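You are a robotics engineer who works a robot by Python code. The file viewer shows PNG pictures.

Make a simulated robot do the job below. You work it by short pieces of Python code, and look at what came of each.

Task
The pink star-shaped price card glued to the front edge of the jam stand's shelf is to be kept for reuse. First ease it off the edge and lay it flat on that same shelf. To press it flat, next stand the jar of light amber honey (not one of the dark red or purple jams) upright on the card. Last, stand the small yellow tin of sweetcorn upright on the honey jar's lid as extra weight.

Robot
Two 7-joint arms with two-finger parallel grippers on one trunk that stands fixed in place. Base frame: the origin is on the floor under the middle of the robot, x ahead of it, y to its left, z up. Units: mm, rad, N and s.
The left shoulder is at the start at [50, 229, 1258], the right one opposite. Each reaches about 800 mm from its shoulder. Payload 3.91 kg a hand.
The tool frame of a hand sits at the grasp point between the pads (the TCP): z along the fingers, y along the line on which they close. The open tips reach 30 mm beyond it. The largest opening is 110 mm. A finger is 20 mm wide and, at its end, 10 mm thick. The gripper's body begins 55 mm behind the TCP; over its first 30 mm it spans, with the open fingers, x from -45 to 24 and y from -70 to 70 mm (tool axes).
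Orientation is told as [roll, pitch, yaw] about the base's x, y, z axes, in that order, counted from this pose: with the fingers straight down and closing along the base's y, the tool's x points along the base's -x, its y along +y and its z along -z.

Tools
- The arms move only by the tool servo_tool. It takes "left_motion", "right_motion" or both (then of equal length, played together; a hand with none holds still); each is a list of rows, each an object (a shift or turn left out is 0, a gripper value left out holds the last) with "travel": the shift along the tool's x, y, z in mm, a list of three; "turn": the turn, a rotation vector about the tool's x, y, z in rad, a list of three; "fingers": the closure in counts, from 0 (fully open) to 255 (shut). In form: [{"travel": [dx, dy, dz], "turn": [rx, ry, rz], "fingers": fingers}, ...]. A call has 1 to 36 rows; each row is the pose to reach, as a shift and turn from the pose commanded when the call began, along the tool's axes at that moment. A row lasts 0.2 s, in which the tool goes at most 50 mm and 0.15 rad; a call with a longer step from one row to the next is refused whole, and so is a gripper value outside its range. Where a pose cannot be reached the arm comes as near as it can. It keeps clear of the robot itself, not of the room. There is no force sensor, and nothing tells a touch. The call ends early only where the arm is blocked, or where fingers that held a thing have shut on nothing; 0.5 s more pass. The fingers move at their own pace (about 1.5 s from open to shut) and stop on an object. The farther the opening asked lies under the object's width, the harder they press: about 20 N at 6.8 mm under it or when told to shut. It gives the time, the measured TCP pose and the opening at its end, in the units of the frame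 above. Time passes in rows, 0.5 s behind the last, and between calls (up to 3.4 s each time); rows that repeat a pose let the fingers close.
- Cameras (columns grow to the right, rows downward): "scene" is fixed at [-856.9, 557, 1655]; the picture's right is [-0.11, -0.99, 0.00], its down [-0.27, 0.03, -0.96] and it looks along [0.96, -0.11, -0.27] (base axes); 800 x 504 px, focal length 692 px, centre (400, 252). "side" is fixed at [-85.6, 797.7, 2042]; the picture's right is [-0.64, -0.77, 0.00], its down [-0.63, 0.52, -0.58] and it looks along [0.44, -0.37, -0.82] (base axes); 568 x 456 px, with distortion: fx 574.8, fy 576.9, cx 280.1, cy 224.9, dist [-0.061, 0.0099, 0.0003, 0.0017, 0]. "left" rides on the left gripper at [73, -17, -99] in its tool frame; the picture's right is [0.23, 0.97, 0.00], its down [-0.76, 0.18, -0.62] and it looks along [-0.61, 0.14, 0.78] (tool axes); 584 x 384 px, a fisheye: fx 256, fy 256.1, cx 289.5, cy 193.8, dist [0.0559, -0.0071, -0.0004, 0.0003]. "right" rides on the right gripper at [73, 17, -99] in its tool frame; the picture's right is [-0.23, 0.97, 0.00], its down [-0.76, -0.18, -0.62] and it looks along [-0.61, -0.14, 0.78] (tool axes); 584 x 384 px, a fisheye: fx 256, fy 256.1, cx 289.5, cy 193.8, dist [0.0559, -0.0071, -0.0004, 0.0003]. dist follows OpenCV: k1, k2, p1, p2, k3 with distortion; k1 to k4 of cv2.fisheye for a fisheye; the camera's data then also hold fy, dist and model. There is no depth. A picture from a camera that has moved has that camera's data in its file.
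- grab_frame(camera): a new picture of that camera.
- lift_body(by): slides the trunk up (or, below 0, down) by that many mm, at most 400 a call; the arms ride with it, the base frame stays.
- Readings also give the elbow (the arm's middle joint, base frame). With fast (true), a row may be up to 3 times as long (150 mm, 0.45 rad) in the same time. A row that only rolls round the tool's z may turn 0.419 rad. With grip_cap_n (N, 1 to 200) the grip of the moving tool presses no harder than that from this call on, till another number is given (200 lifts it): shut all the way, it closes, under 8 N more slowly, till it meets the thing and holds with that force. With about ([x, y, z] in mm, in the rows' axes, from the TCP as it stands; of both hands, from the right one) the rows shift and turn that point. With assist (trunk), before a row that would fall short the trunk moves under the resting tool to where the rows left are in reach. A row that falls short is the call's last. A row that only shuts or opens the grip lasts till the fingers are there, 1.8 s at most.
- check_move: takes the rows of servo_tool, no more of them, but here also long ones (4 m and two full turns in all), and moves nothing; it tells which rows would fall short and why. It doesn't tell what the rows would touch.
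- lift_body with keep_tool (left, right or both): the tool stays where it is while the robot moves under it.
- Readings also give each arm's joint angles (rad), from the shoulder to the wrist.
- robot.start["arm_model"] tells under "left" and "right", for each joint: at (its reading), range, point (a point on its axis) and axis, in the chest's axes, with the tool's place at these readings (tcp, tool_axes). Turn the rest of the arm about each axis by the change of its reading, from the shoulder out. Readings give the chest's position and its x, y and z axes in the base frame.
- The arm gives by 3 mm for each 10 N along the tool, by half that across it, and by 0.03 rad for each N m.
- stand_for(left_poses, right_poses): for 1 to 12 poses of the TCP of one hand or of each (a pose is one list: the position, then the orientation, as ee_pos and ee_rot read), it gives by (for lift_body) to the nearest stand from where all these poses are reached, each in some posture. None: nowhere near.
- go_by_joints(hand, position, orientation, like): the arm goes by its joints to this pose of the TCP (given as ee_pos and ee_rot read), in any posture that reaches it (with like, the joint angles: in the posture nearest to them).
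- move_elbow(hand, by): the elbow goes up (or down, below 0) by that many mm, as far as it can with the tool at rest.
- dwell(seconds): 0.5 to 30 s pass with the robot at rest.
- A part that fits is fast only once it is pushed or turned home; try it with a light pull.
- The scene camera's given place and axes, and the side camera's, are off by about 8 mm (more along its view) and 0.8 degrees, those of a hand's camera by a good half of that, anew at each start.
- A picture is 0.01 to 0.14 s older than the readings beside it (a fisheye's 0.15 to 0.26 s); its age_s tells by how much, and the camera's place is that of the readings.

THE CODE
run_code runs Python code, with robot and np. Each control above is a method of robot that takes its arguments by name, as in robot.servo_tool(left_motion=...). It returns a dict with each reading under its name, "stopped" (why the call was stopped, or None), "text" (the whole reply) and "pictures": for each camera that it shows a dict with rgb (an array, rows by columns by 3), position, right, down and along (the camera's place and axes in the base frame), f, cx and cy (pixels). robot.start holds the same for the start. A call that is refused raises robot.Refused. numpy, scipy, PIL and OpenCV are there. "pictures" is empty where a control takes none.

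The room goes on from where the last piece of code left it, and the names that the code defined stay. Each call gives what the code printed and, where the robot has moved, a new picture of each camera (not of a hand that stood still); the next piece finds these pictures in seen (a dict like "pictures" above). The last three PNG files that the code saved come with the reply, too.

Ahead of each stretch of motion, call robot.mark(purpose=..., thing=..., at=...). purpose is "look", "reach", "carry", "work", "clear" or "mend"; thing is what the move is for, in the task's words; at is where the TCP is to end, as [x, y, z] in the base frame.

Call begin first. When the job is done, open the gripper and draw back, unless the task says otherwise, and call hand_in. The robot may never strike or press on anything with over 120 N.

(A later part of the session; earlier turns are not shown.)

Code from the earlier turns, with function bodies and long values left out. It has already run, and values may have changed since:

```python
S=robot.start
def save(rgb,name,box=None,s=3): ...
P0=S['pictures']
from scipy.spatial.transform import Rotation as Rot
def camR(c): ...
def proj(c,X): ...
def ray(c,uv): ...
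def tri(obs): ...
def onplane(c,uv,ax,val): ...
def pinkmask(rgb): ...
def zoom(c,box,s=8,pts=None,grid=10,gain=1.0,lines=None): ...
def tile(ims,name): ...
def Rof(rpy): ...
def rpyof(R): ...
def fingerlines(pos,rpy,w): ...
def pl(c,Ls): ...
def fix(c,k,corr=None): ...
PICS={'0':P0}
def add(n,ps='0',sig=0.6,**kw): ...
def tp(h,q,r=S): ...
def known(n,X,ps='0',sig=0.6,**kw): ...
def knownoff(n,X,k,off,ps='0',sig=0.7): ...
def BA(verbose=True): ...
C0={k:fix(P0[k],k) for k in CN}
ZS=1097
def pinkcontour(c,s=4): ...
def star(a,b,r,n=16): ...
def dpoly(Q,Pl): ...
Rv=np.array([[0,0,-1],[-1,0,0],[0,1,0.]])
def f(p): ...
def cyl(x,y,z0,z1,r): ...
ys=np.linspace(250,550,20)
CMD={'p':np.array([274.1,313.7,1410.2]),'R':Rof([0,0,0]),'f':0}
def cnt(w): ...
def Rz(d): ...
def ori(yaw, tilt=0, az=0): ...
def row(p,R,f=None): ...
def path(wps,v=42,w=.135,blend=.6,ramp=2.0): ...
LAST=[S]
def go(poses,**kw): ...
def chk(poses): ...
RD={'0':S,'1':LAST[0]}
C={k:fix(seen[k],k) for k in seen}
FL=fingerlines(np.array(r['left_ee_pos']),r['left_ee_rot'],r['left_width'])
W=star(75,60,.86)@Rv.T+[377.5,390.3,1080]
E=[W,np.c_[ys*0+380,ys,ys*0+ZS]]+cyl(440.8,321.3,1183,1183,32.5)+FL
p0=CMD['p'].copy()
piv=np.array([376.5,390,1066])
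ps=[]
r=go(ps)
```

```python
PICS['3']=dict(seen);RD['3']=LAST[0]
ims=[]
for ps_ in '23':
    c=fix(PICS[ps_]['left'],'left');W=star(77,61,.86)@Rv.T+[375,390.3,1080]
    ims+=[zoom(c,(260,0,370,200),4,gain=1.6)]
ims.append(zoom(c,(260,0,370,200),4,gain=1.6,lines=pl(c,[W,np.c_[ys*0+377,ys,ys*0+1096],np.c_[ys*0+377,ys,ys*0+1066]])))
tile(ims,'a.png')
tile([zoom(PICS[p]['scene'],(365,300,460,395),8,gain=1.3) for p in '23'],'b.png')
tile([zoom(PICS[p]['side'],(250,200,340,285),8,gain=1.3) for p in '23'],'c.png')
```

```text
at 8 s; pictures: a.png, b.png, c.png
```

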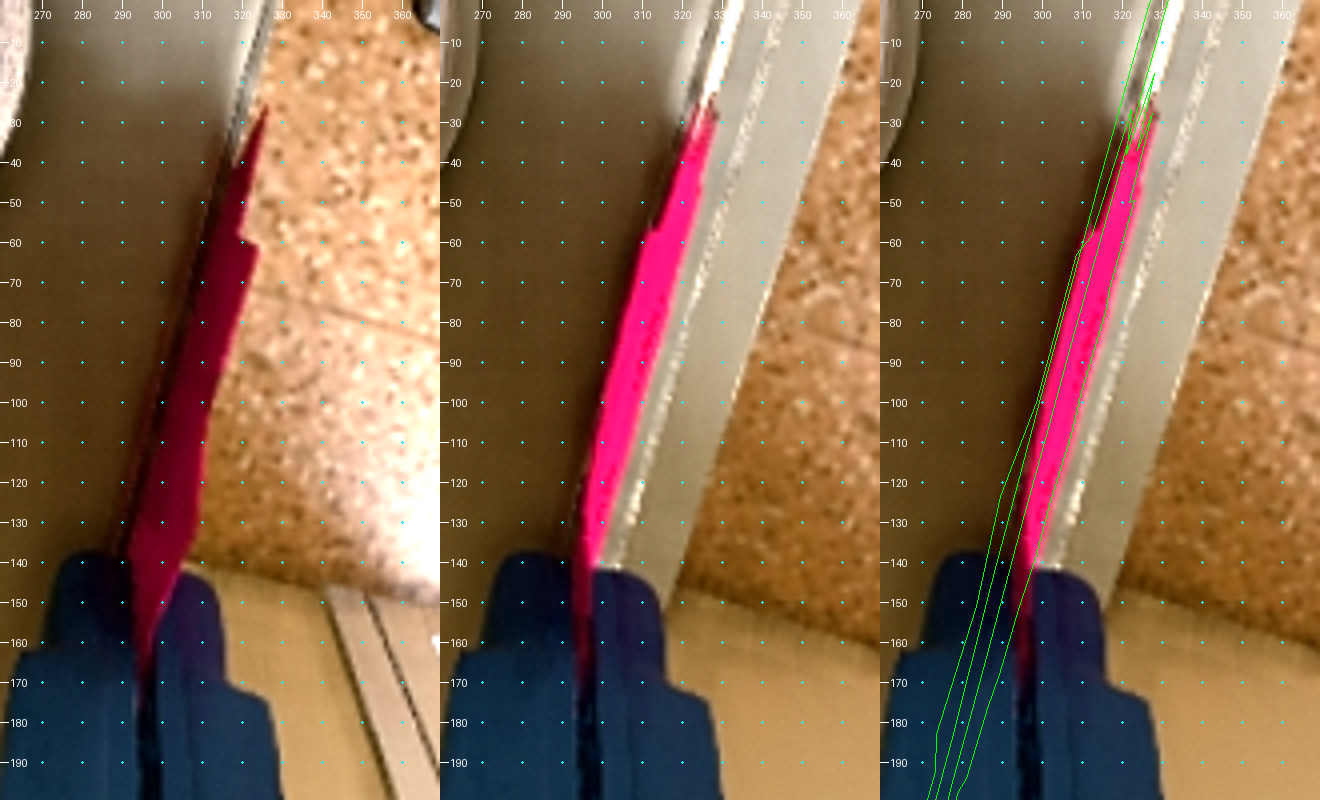

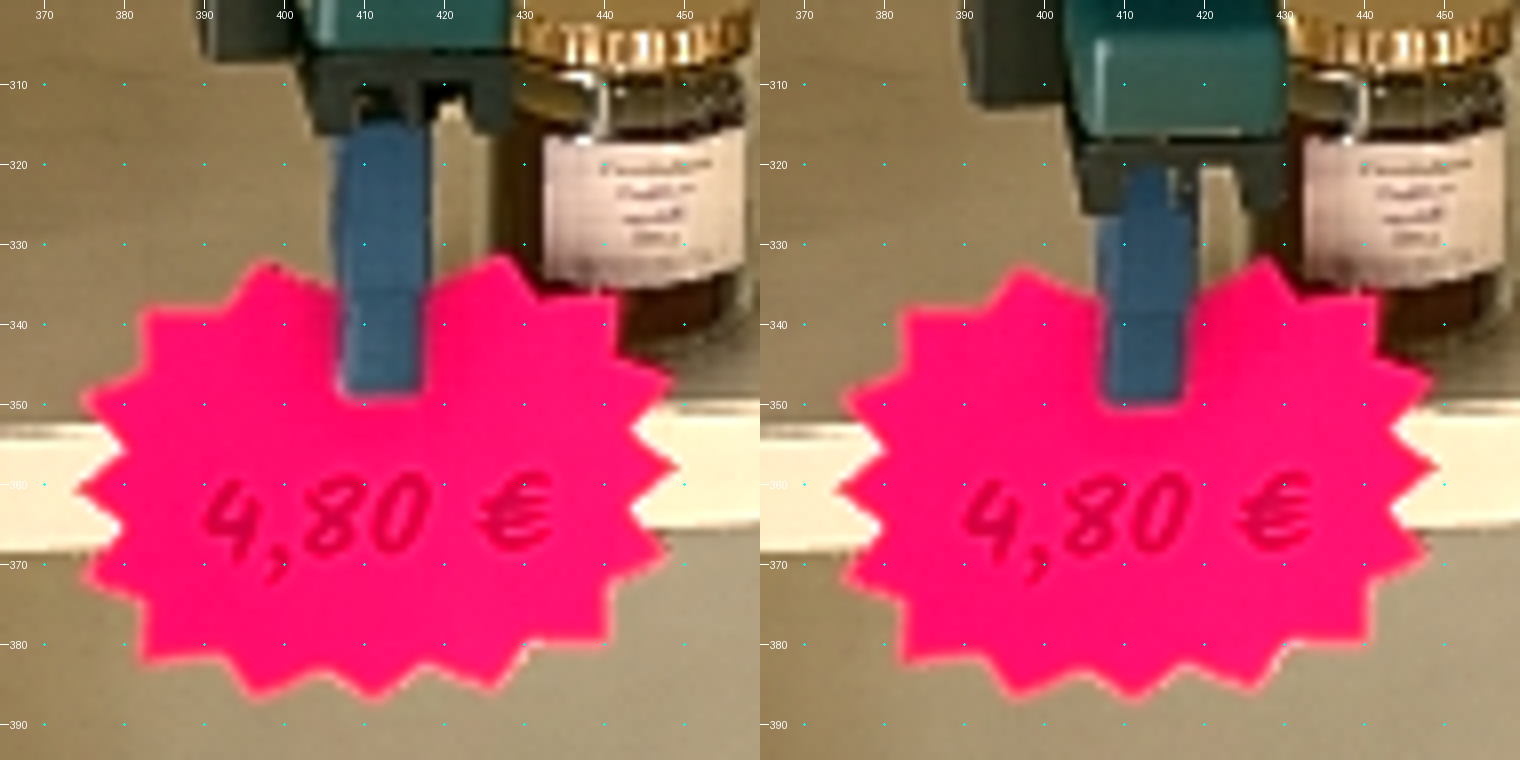

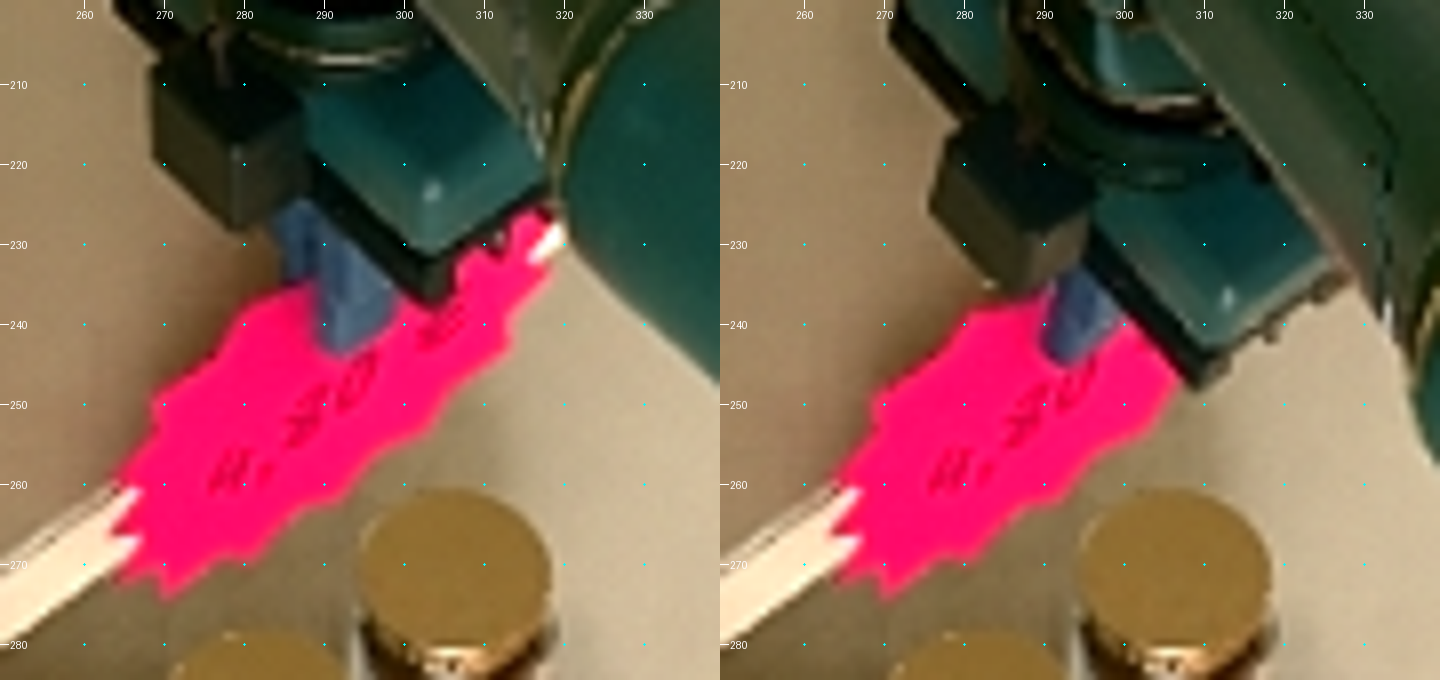

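```python
sh=np.array([onplane(C0['scene'],uv,0,375) for uv in pinkcontour(P0['scene'])[::3]])
print(sh.min(0),sh.max(0))
ims=[];i2=[]
for p in '23':
    c=fix(PICS[p]['left'],'left');r=RD[p];print(c['position'])
    E=[sh,np.c_[ys*0+377,ys,ys*0+1096]]+cyl(439,322.3,1183,1183,33)+fingerlines(np.array(r['left_ee_pos']),r['left_ee_rot'],r['left_width'])
    ims.append(zoom(c,(180,0,350,200),4,gain=2,lines=pl(c,E)));i2.append(zoom(c,(265,100,330,195),11,gain=3))
tile(ims,'a.png');tile(i2,'b.png')
i3=[]
for k,b in(('scene',(365,300,460,395)),('side',(250,200,340,285))):
    a=[PICS[p][k]['rgb'].astype(float)[...,1] for p in '23']
    i3.append(zoom(np.clip(128+2*(a[1]-a[0]),0,255)[...,None].repeat(3,2),b,8))
tile(i3,'c.png')
```

```text
[ 375.     318.628 1022.222] [ 375.     462.588 1139.633]
[ 392.156  318.255 1237.847]
[ 364.54   318.255 1239.226]
at 8 s; pictures: a.png, b.png, c.png
```

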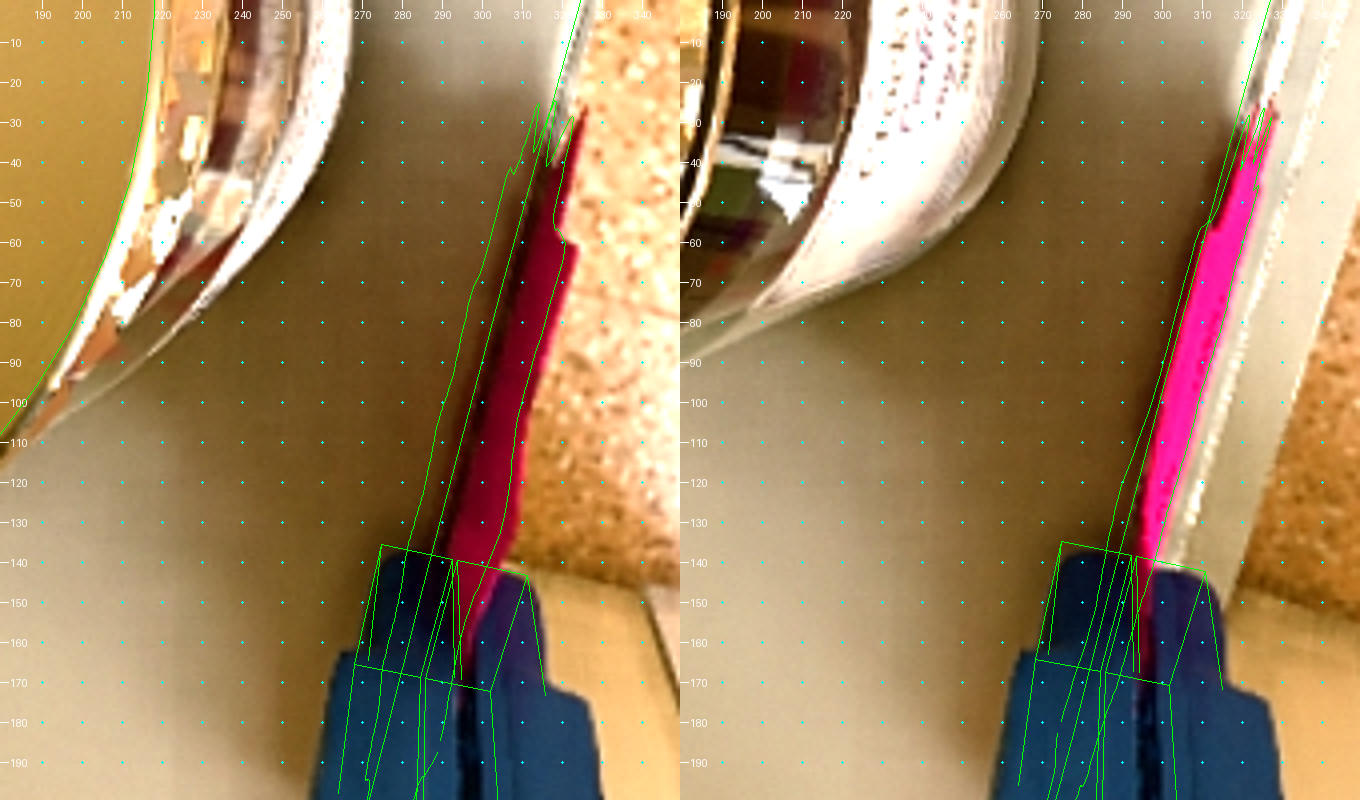

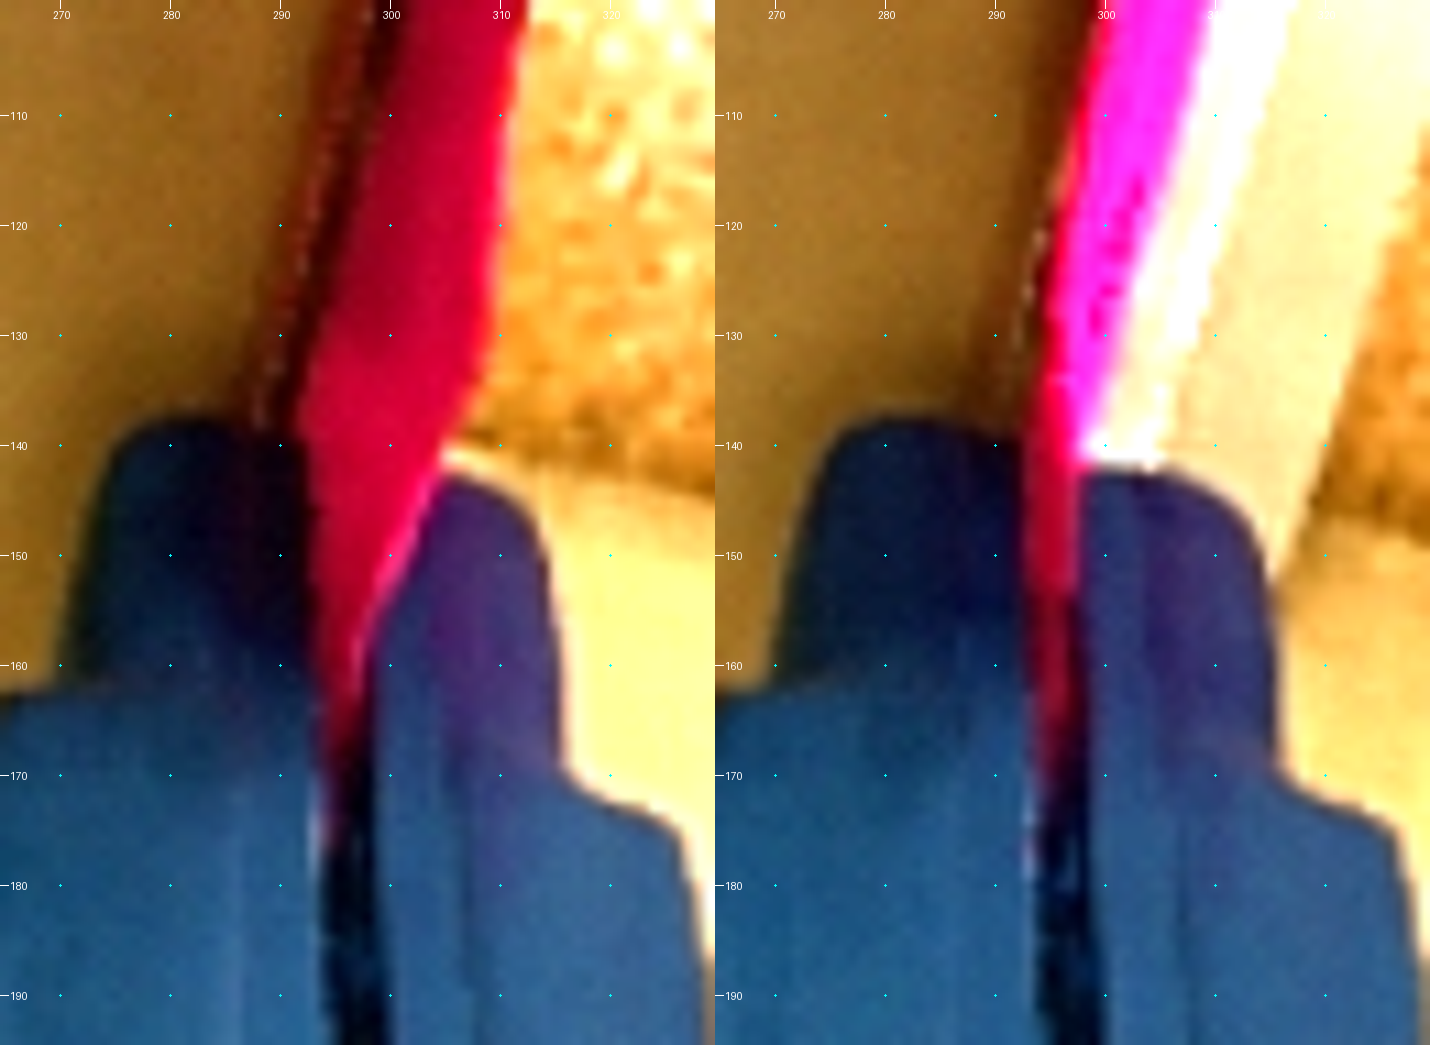

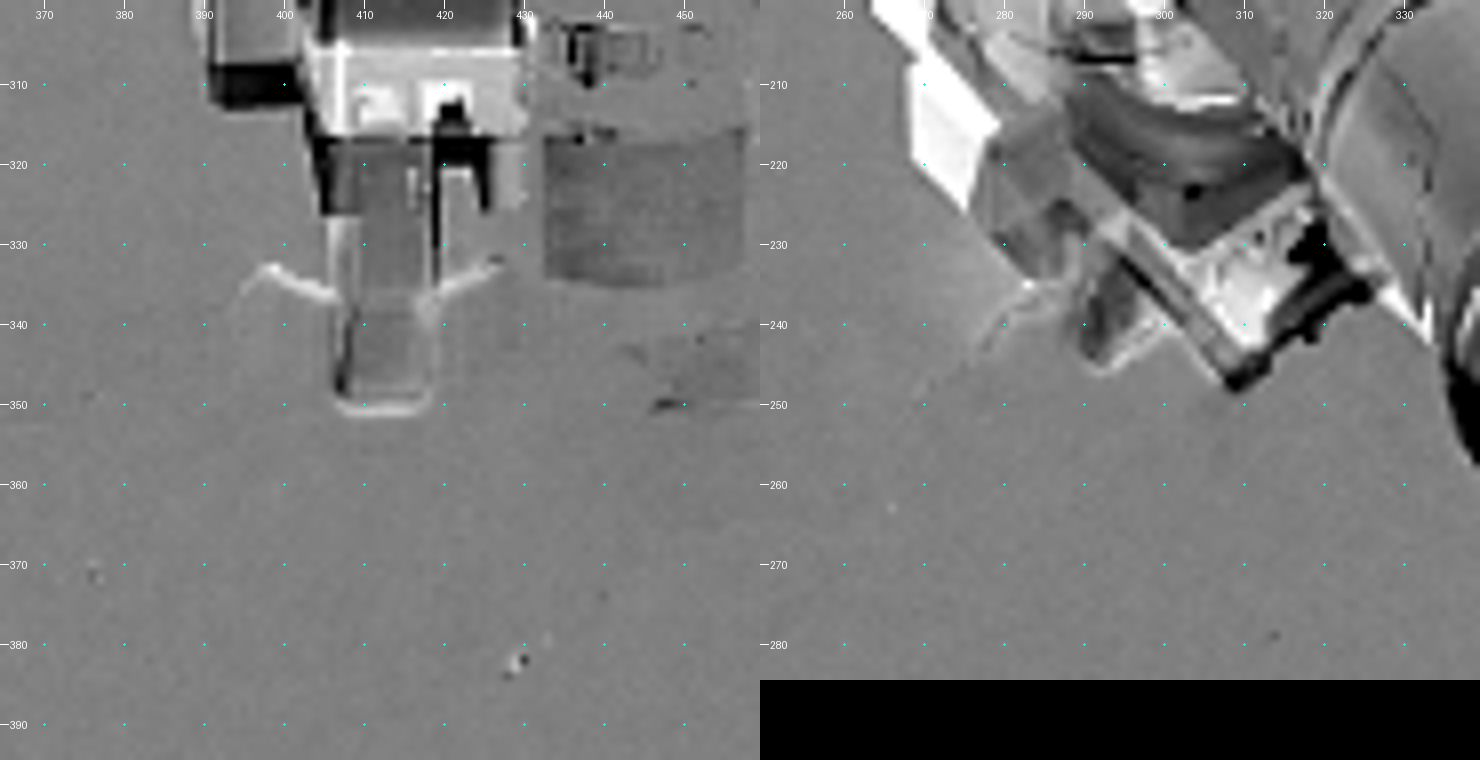

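```python
AM=S['arm_model']['left']
def fk(q):
    T=np.eye(4)
    for i in range(7):
        a=np.array(AM['axis'][i]);a/=np.linalg.norm(a);p=np.array(AM['point'][i]);R=Rot.from_rotvec(a*(q[i]-AM['at'][i])).as_matrix()
        M=np.eye(4);M[:3,:3]=R;M[:3,3]=p-R@p;T=T@M
    return T[:3,:3]@np.array(AM['tcp'])+T[:3,3],T[:3,:3]@np.array(AM['tool_axes']).T
for k,r in RD.items():
    p,R=fk(r['left_joint angles']);A=np.array(r['chest axes']).T
    print(k,A@p+r['chest position'],rpyof(A@R),'| chest-fixed',p+S['chest position'],'|',r['left_ee_pos'],r['left_ee_rot'])
```

```text
0 [ 273.567  313.481 1411.956] [-0.001 -0.002  0.001] | chest-fixed [ 273.567  313.481 1411.956] | [274.4, 314.4, 1410.0] [0.0, 0.001, 0.001]
1 [ 376.72   390.229 1196.138] [0.004 0.002 1.571] | chest-fixed [ 376.72   390.229 1196.438] | [376.5, 390.6, 1195.7] [0.003, 0.002, 1.571]
2 [ 375.248  390.446 1140.554] [ 0.002 -0.     1.571] | chest-fixed [ 375.425  390.358 1140.818] | [375.2, 390.0, 1140.0] [0.003, 0.0, 1.571]
3 [ 368.115  390.497 1137.834] [-0.196  0.     1.569] | chest-fixed [ 365.865  390.097 1140.603] | [368.0, 390.6, 1137.8] [-0.197, 0.002, 1.57]
at 8 s; pictures: none, as the robot has not moved
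```

```python
def tipof():return CMD['p']+CMD['R']@[0,0,30]
def peel(t0,t1,dtip,n):
    tip=tipof();ps=[]
    for i in range(1,n+1):
        s_=i/n;R=ori(90,t0+(t1-t0)*s_,0);ps.append((tip+np.array(dtip)*s_-R@[0,0,30],R,255))
    robot.mark(purpose='work',thing='pink star-shaped price card',at=[float(v) for v in ps[-1][0]])
    r=go(ps);print('tip cmd',tipof(),'tip act',tp('left',[0,0,30],r));return r
r=peel(10,20,[-5.5,0,-0.5],9)
PICS['4']=None
```

```text
time_s: 9.8
left_ee_pos: [360.9, 391.5, 1136.4]
left_ee_rot: [-0.389, 0.0, 1.57]
left_width: 0.9
left_joint angles: [0.199, 2.255, -0.375, 2.279, -1.304, 0.723, -1.054]
left_elbow: [31.2, 475.0, 1449.1]
right_ee_pos: [290.0, 30.4, 1387.6]
right_ee_rot: [0.001, 0.003, -0.001]
right_width: 110.1
right_joint angles: [2.295, 0.126, -1.304, 1.487, -0.836, 1.908, -1.546]
right_elbow: [279.5, -247.3, 1470.6]
left joints allow a turn about the tool's z of: [1.92, -4.363]
trunk travel left (down, up): [-478.0, 25.0]
chest position: [3.0, 0.3, 1258.0]
chest axes: [[1.0, 0.0, -0.0031], [0.0, 1.0, -0.0002], [0.0031, 0.0002, 1.0]]
rows 9 err [10.627  1.5    0.362] [-0.    -0.04  -0.001]
tip cmd [ 360.533  390.    1107.847] tip act [ 372.278  391.491 1108.641]
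at 10 s; pictures: scene, left, side
```

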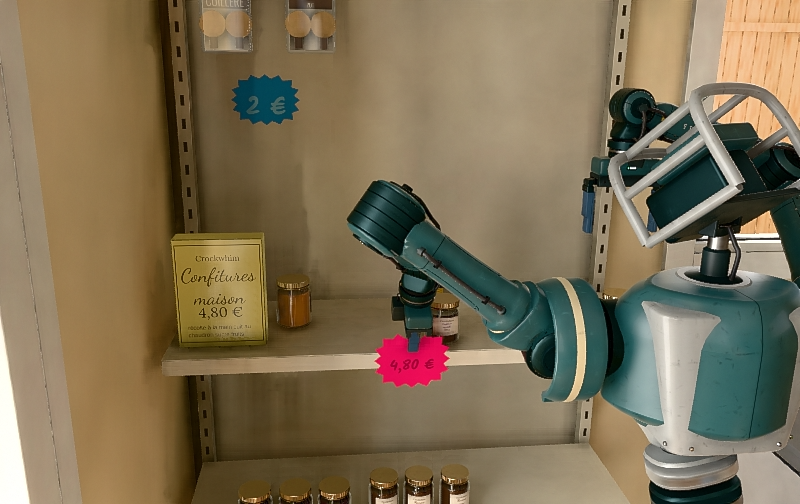

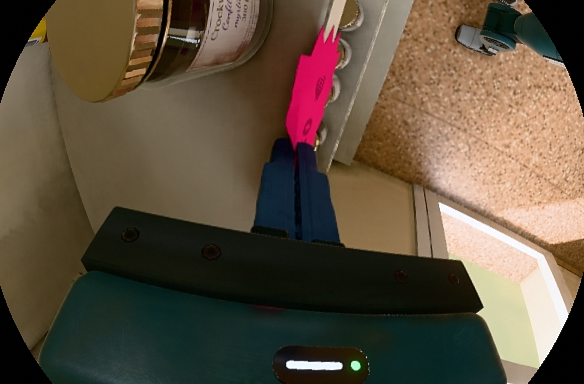

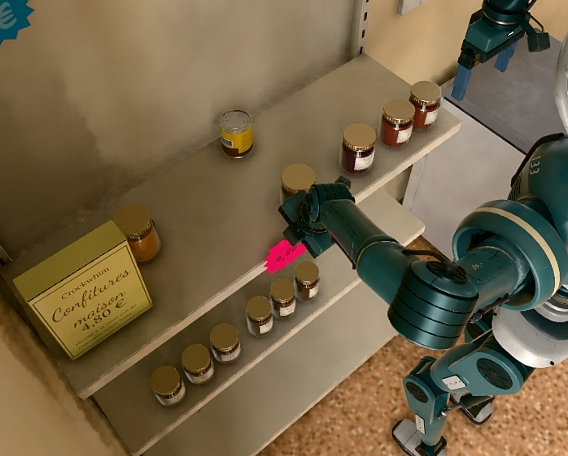

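```python
PICS['4']=dict(seen);RD['4']=LAST[0]
c=fix(seen['left'],'left');r=LAST[0]
E=[sh+[-.5,0,0],np.c_[ys*0+376,ys,ys*0+1096]]
tile([zoom(c,(260,10,360,195),6,gain=1.6,lines=pl(c,E)),zoom(c,(260,10,360,195),6,gain=1.0)],'a.png')
tile([zoom(PICS[p]['scene'],(365,300,460,395),8,gain=1.0) for p in '24'],'b.png')
i3=[]
for k,b in(('scene',(365,300,460,395)),('side',(250,200,340,285))):
    a=[PICS[p][k]['rgb'].astype(float)[...,1] for p in '04']
    i3.append(zoom(np.clip(128+2*(a[1]-a[0]),0,255)[...,None].repeat(3,2),b,8))
tile(i3,'c.png')
p,R=fk(r['left_joint angles']);print(p+S['chest position']-R@[0,0,190],CMD['p']-CMD['R']@[0,0,190])
```

```text
[ 285.946  390.04  1315.392] [ 285.289  390.    1314.579]
at 10 s; pictures: a.png, b.png, c.png
```

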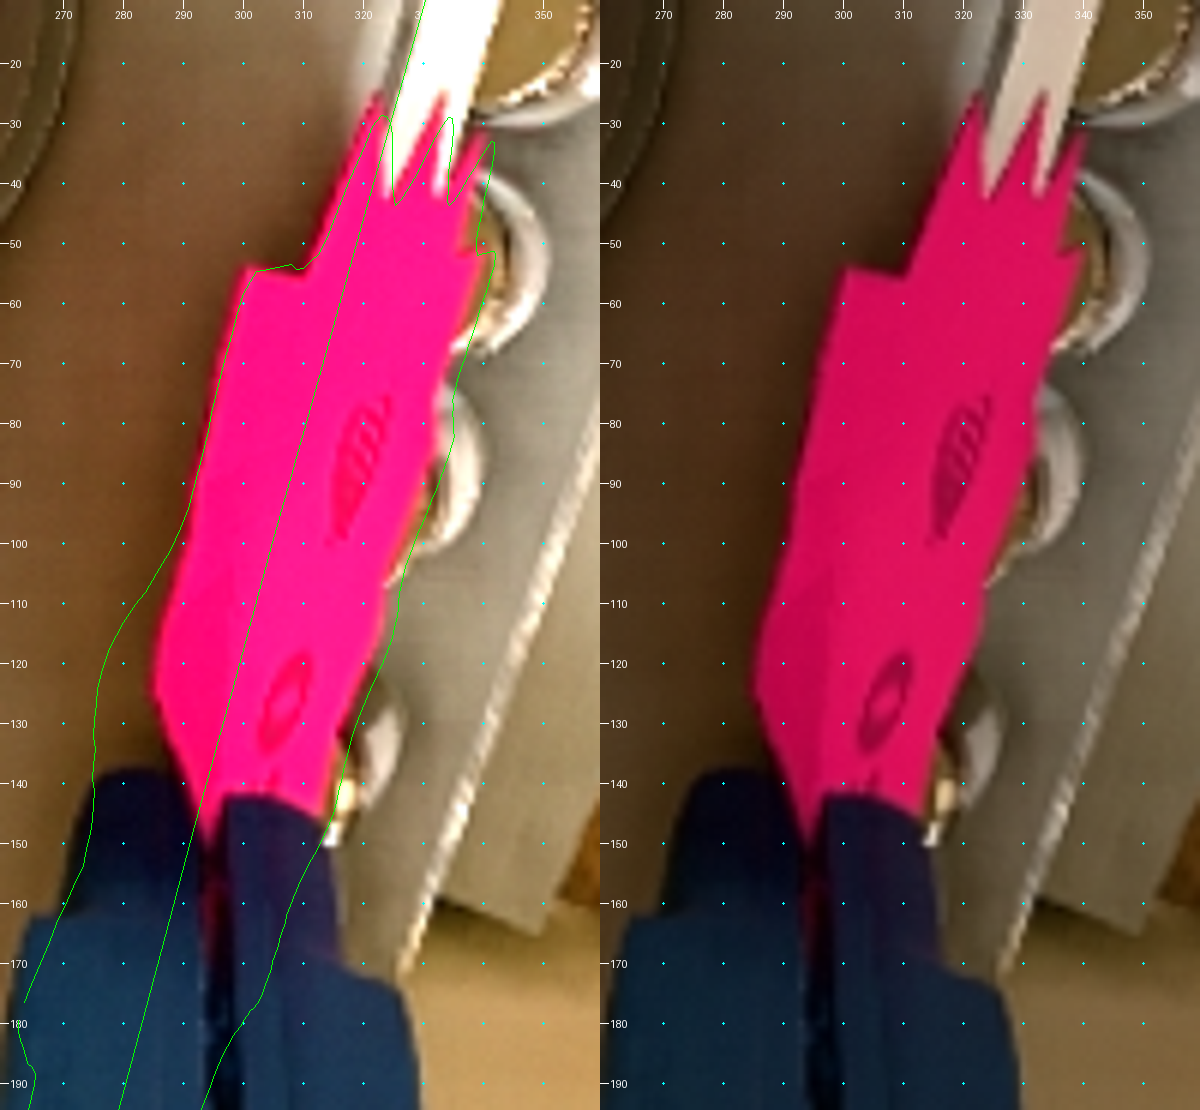

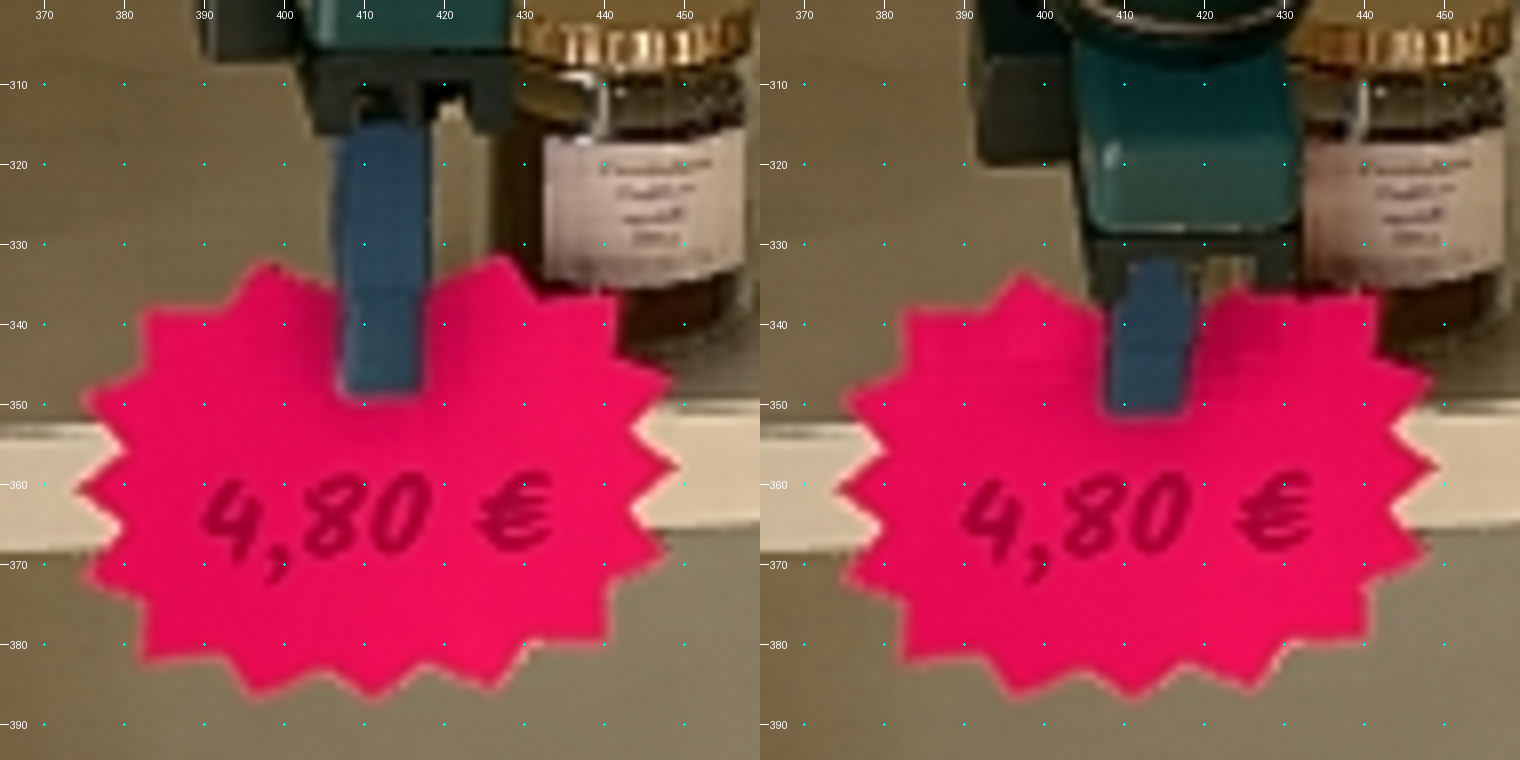

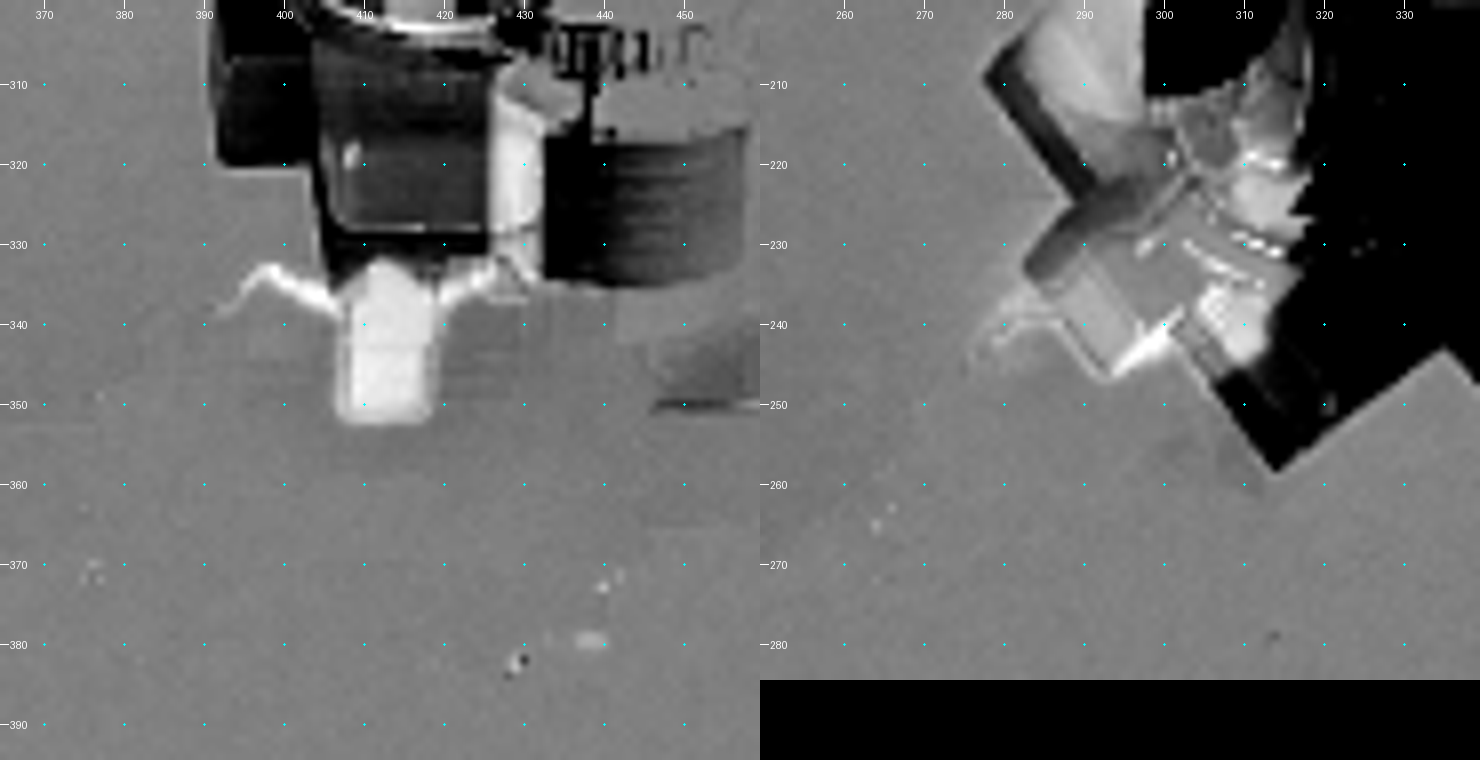

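```python
for uv in[(299,102),(297,139),(291,110),(323,24),(334,24),(300,54)]:print(uv,onplane(c,uv,0,374.5))
r=peel(20,20,-4*Rof(LAST[0]['left_ee_rot'])[:,2],4)
```

```text
(299, 102) [ 374.5    357.761 1112.001]
(297, 139) [ 374.5    385.892 1095.236]
(291, 110) [ 374.5    359.693 1121.844]
(323, 24) [ 374.5    317.716 1107.452]
(334, 24) [ 374.5    315.975 1085.97 ]
(300, 54) [ 374.5    332.117 1129.17 ]
time_s: 11.1
left_ee_pos: [348.1, 389.1, 1139.0]
left_ee_rot: [-0.352, -0.001, 1.568]
left_width: 0.8
left_joint angles: [0.23, 2.264, -0.387, 2.288, -1.26, 0.768, -1.086]
left_elbow: [19.8, 470.8, 1447.4]
right_ee_pos: [288.2, 31.7, 1387.8]
right_ee_rot: [0.001, 0.0, -0.002]
right_width: 110.1
right_joint angles: [2.295, 0.126, -1.304, 1.489, -0.838, 1.906, -1.545]
right_elbow: [279.5, -247.3, 1470.6]
left joints allow a turn about the tool's z of: [1.92, -4.363]
trunk travel left (down, up): [-478.0, 25.0]
chest position: [1.6, 0.2, 1257.9]
chest axes: [[1.0, 0.0, -0.0014], [0.0, 1.0, -0.0002], [0.0014, 0.0002, 1.0]]
rows 4 err [-0.655 -0.901 -0.739] [ 0.001 -0.003 -0.003]
tip cmd [ 359.016  390.001 1111.548] tip act [ 358.443  389.099 1110.839]
at 11 s; pictures: scene, left, side
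```

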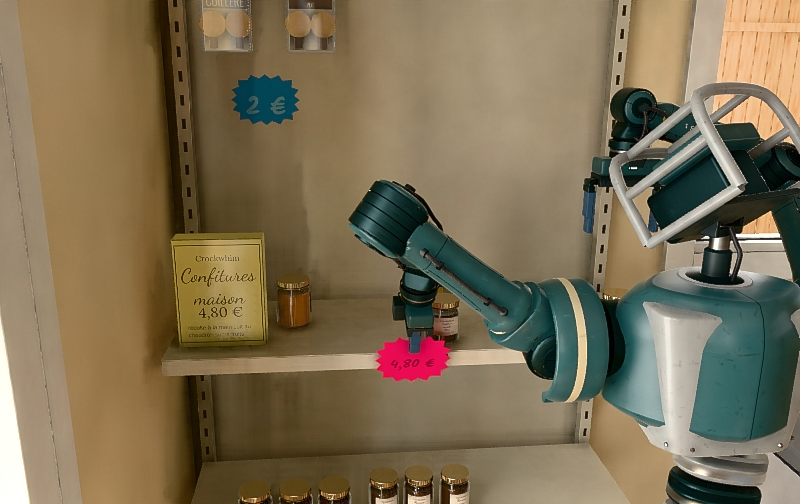

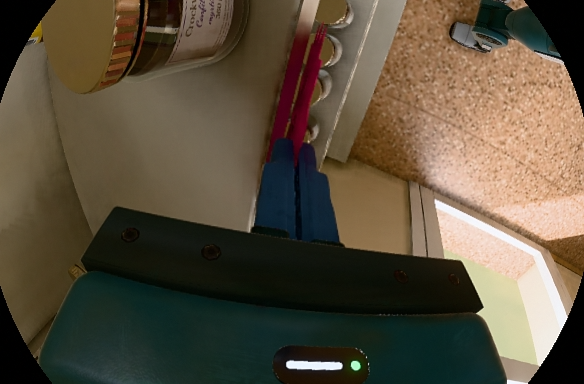

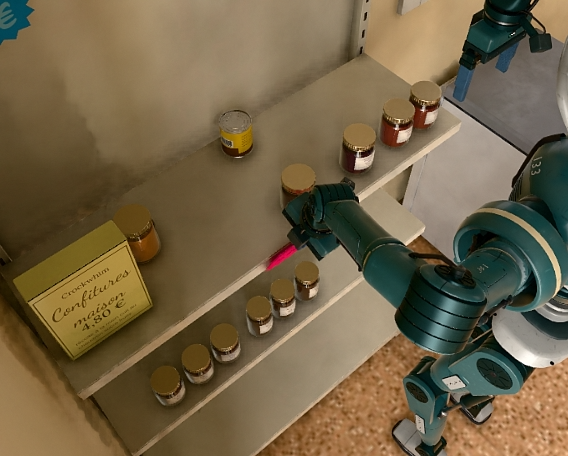

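```python
PICS['5']=dict(seen);RD['5']=LAST[0];r=LAST[0]
r2=RD['2'];shT=(sh-np.array(r2['left_ee_pos']))@Rof(r2['left_ee_rot']);shT[:,1]=0
def cardW(r):return shT@Rof(r['left_ee_rot']).T+r['left_ee_pos']
C={k:fix(seen[k],k) for k in seen}
E=[cardW(r),np.c_[ys*0+376,ys,ys*0+1096],np.c_[ys*0+376,ys,ys*0+1066]]
tile([zoom(C['left'],(240,10,360,195),5,gain=1.6,lines=pl(C['left'],E)),zoom(C['left'],(240,10,360,195),5,gain=1.6)],'a.png')
tile([zoom(C['scene'],(365,300,460,395),8,lines=pl(C['scene'],E[:1])),zoom(C['side'],(250,200,340,285),8,lines=pl(C['side'],E[:1]))],'b.png')
print(cardW(r).min(0),cardW(r).max(0),shT.min(0),shT.max(0))
```

```text
[ 348.23   317.727 1028.445] [ 388.71   461.686 1138.656] [-72.588   0.      0.368] [ 71.372   0.    117.778]
at 11 s; pictures: a.png, b.png
```

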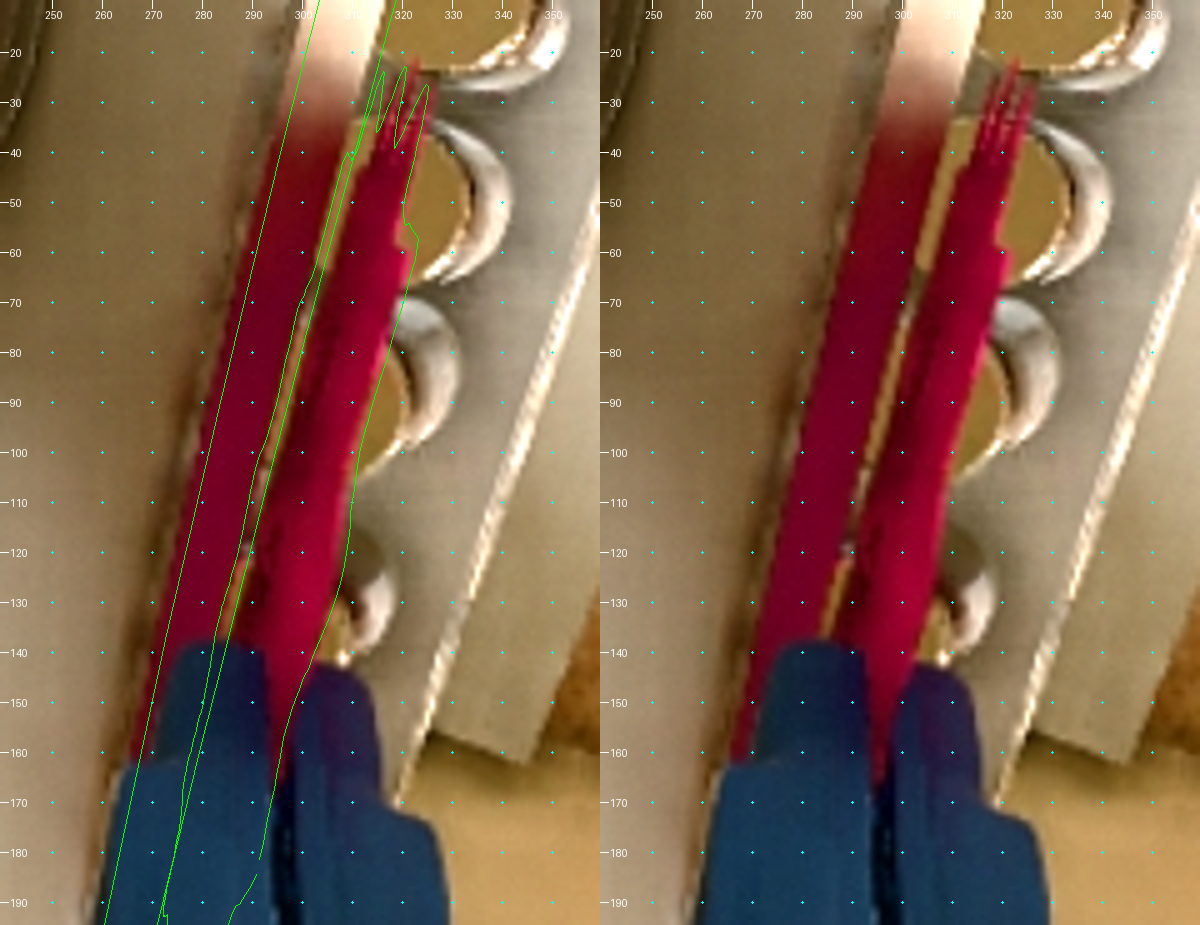

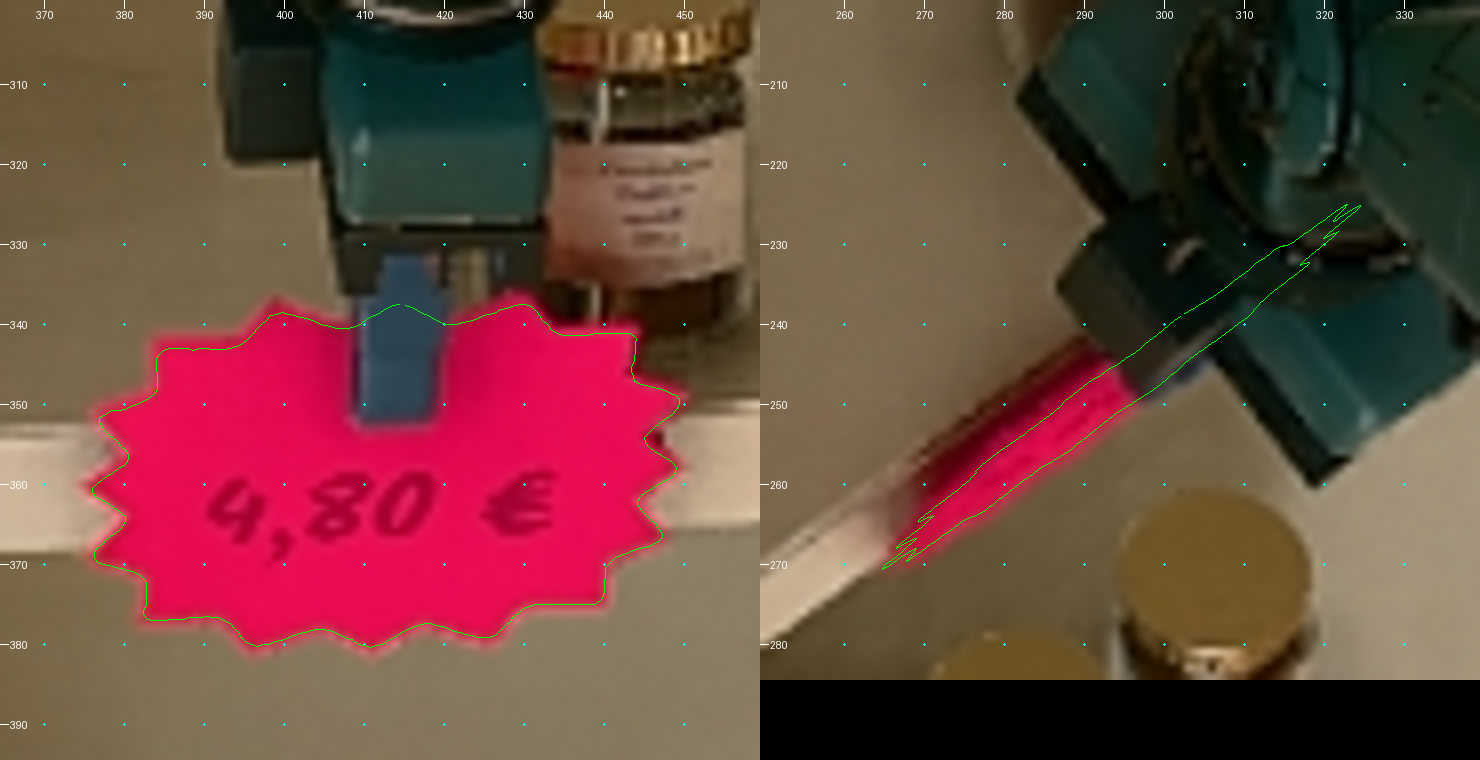

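```python
ps=path([((328,394,1160),ori(90,10,0)),((332,415,1245),ori(80,5,45)),((440,455,1240),ori(38,27,90)),((538,462,1202),ori(3,43,90)),((540,462,1182),ori(0,45,90))],v=36,w=.135,blend=.5)
for p,R,f_ in ps:
    Wc=shT@R.T+p;over=Wc[Wc[:,0]>372];low=Wc[Wc[:,2]<1100]
    print(p.round(0),'minz over shelf',over[:,2].min().round(0) if len(over) else None,'maxx below top',low[:,0].max().round(0) if len(low) else None,'jam',(np.hypot(Wc[:,0]-439,Wc[:,1]-322).min()-35).round(0))
_=chk(ps)
```

```text
[ 345.  391. 1144.] minz over shelf 1032.0 maxx below top 382.0 jam 28.0
[ 335.  393. 1156.] minz over shelf None maxx below top 361.0 jam 48.0
[ 329.  400. 1183.] minz over shelf None maxx below top 348.0 jam 65.0
[ 331.  408. 1216.] minz over shelf None maxx below top 343.0 jam 75.0
[ 337.  416. 1240.] minz over shelf None maxx below top None jam 80.0
[ 351.  422. 1244.] minz over shelf 1165.0 maxx below top None jam 79.0
[ 368.  428. 1243.] minz over shelf 1134.0 maxx below top None jam 75.0
[ 385.  435. 1243.] minz over shelf 1127.0 maxx below top None jam 73.0
[ 401.  441. 1242.] minz over shelf 1125.0 maxx below top None jam 72.0
[ 418.  447. 1241.] minz over shelf 1126.0 maxx below top None jam 74.0
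[ 435.  453. 1240.] minz over shelf 1127.0 maxx below top None jam 79.0
[ 453.  456. 1235.] minz over shelf 1126.0 maxx below top None jam 82.0
[ 472.  457. 1227.] minz over shelf 1123.0 maxx below top None jam 86.0
[ 491.  459. 1220.] minz over shelf 1120.0 maxx below top None jam 93.0
[ 511.  460. 1213.] minz over shelf 1118.0 maxx below top None jam 102.0
[ 529.  461. 1204.] minz over shelf 1115.0 maxx below top None jam 112.0
[ 538.  462. 1189.] minz over shelf 1104.0 maxx below top None jam 119.0
[ 540.  462. 1182.] minz over shelf 1099.0 maxx below top 570.0 jam 120.0
every row is in reach
at 11 s; pictures: scene, side
```

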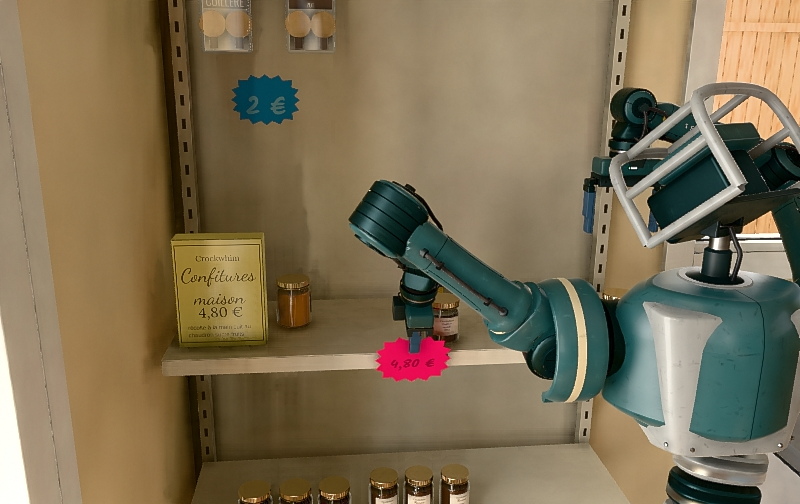

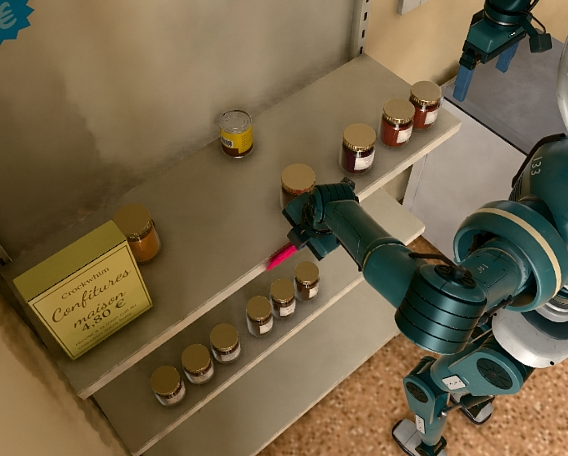

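```python
robot.mark(purpose='carry',thing='pink star-shaped price card',at=[540,462,1182])
r=go(ps)
```

```text
time_s: 15.2
left_ee_pos: [540.5, 461.7, 1181.9]
left_ee_rot: [0.787, -0.002, 0.003]
left_width: 0.8
left_joint angles: [-0.923, 2.494, 0.623, 1.332, -1.66, 1.573, -2.686]
left_elbow: [262.9, 407.9, 1397.7]
right_ee_pos: [286.9, 29.9, 1389.0]
right_ee_rot: [0.001, 0.0, -0.002]
right_width: 110.1
right_joint angles: [2.295, 0.126, -1.304, 1.487, -0.838, 1.908, -1.546]
right_elbow: [279.5, -247.3, 1470.6]
left joints allow a turn about the tool's z of: [0.175, -5.76]
trunk travel left (down, up): [-478.0, 25.0]
chest position: [0.7, -0.8, 1257.4]
chest axes: [[1.0, 0.0, 0.0], [0.0, 1.0, 0.0002], [0.0, -0.0002, 1.0]]
rows 18 err [ 0.5 -0.3 -0.1] [ 0.002 -0.002  0.003]
at 15 s; pictures: scene, left, side
```

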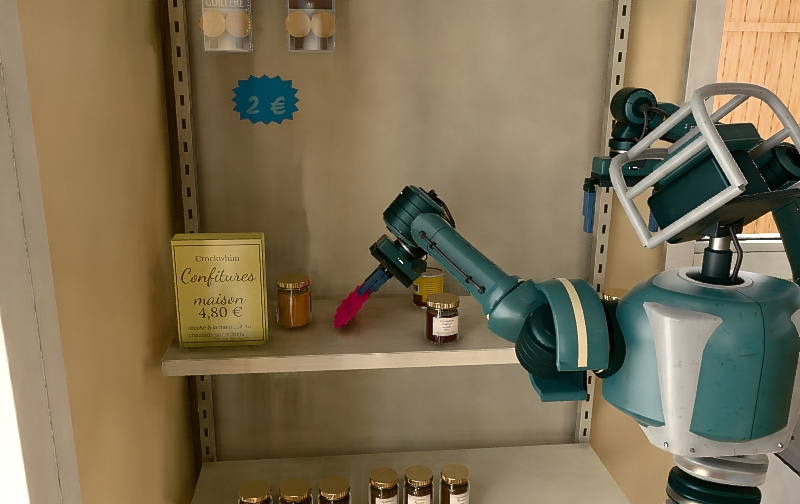

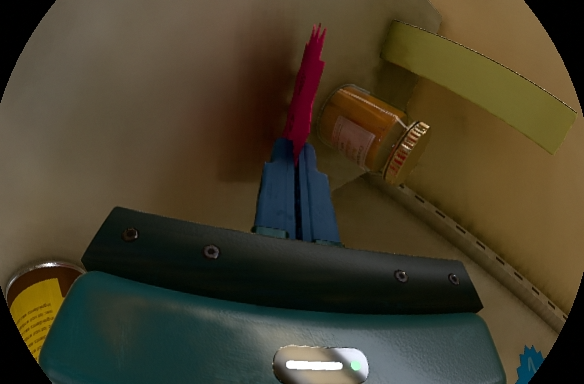

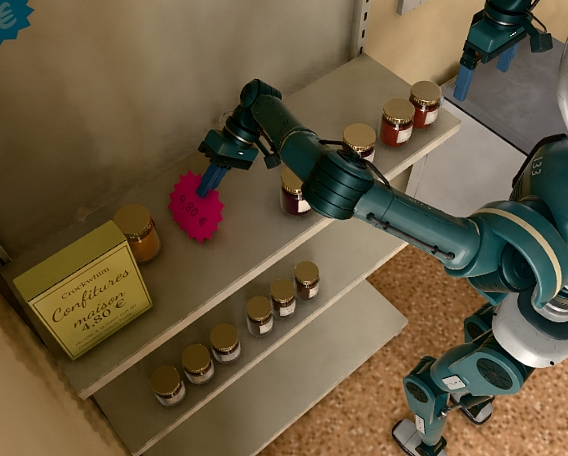

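```python
PICS['6']=dict(seen);RD['6']=LAST[0];r=LAST[0]
C={k:fix(seen[k],k) for k in seen}
ZS=1096
SG=[np.array([[435,677,ZS],[483,677,ZS],[483,677,1316],[435,677,1316],[435,677,ZS]])]
HM=cyl(554,626,1187,1197,34.5)+cyl(554,626,ZS,1175,36.5)
E=[cardW(r)]+HM+SG+cyl(646.6,319.7,ZS,1176,34)+fingerlines(np.array(r['left_ee_pos']),r['left_ee_rot'],r['left_width'])
tile([zoom(C['left'],(250,0,584,220),5,gain=2,lines=pl(C['left'],E))],'a.png')
tile([zoom(C['scene'],(300,200,470,350),5,gain=1.6,lines=pl(C['scene'],E)),zoom(C['side'],(150,90,320,250),5,gain=1.6,lines=pl(C['side'],E),pts=proj(C['side'],C['left']['position']))],'b.png')
tile([zoom(C['left'],(0,240,130,384),5,gain=2,lines=pl(C['left'],E))],'c.png')
```

```text
at 15 s; pictures: a.png, b.png, c.png
```

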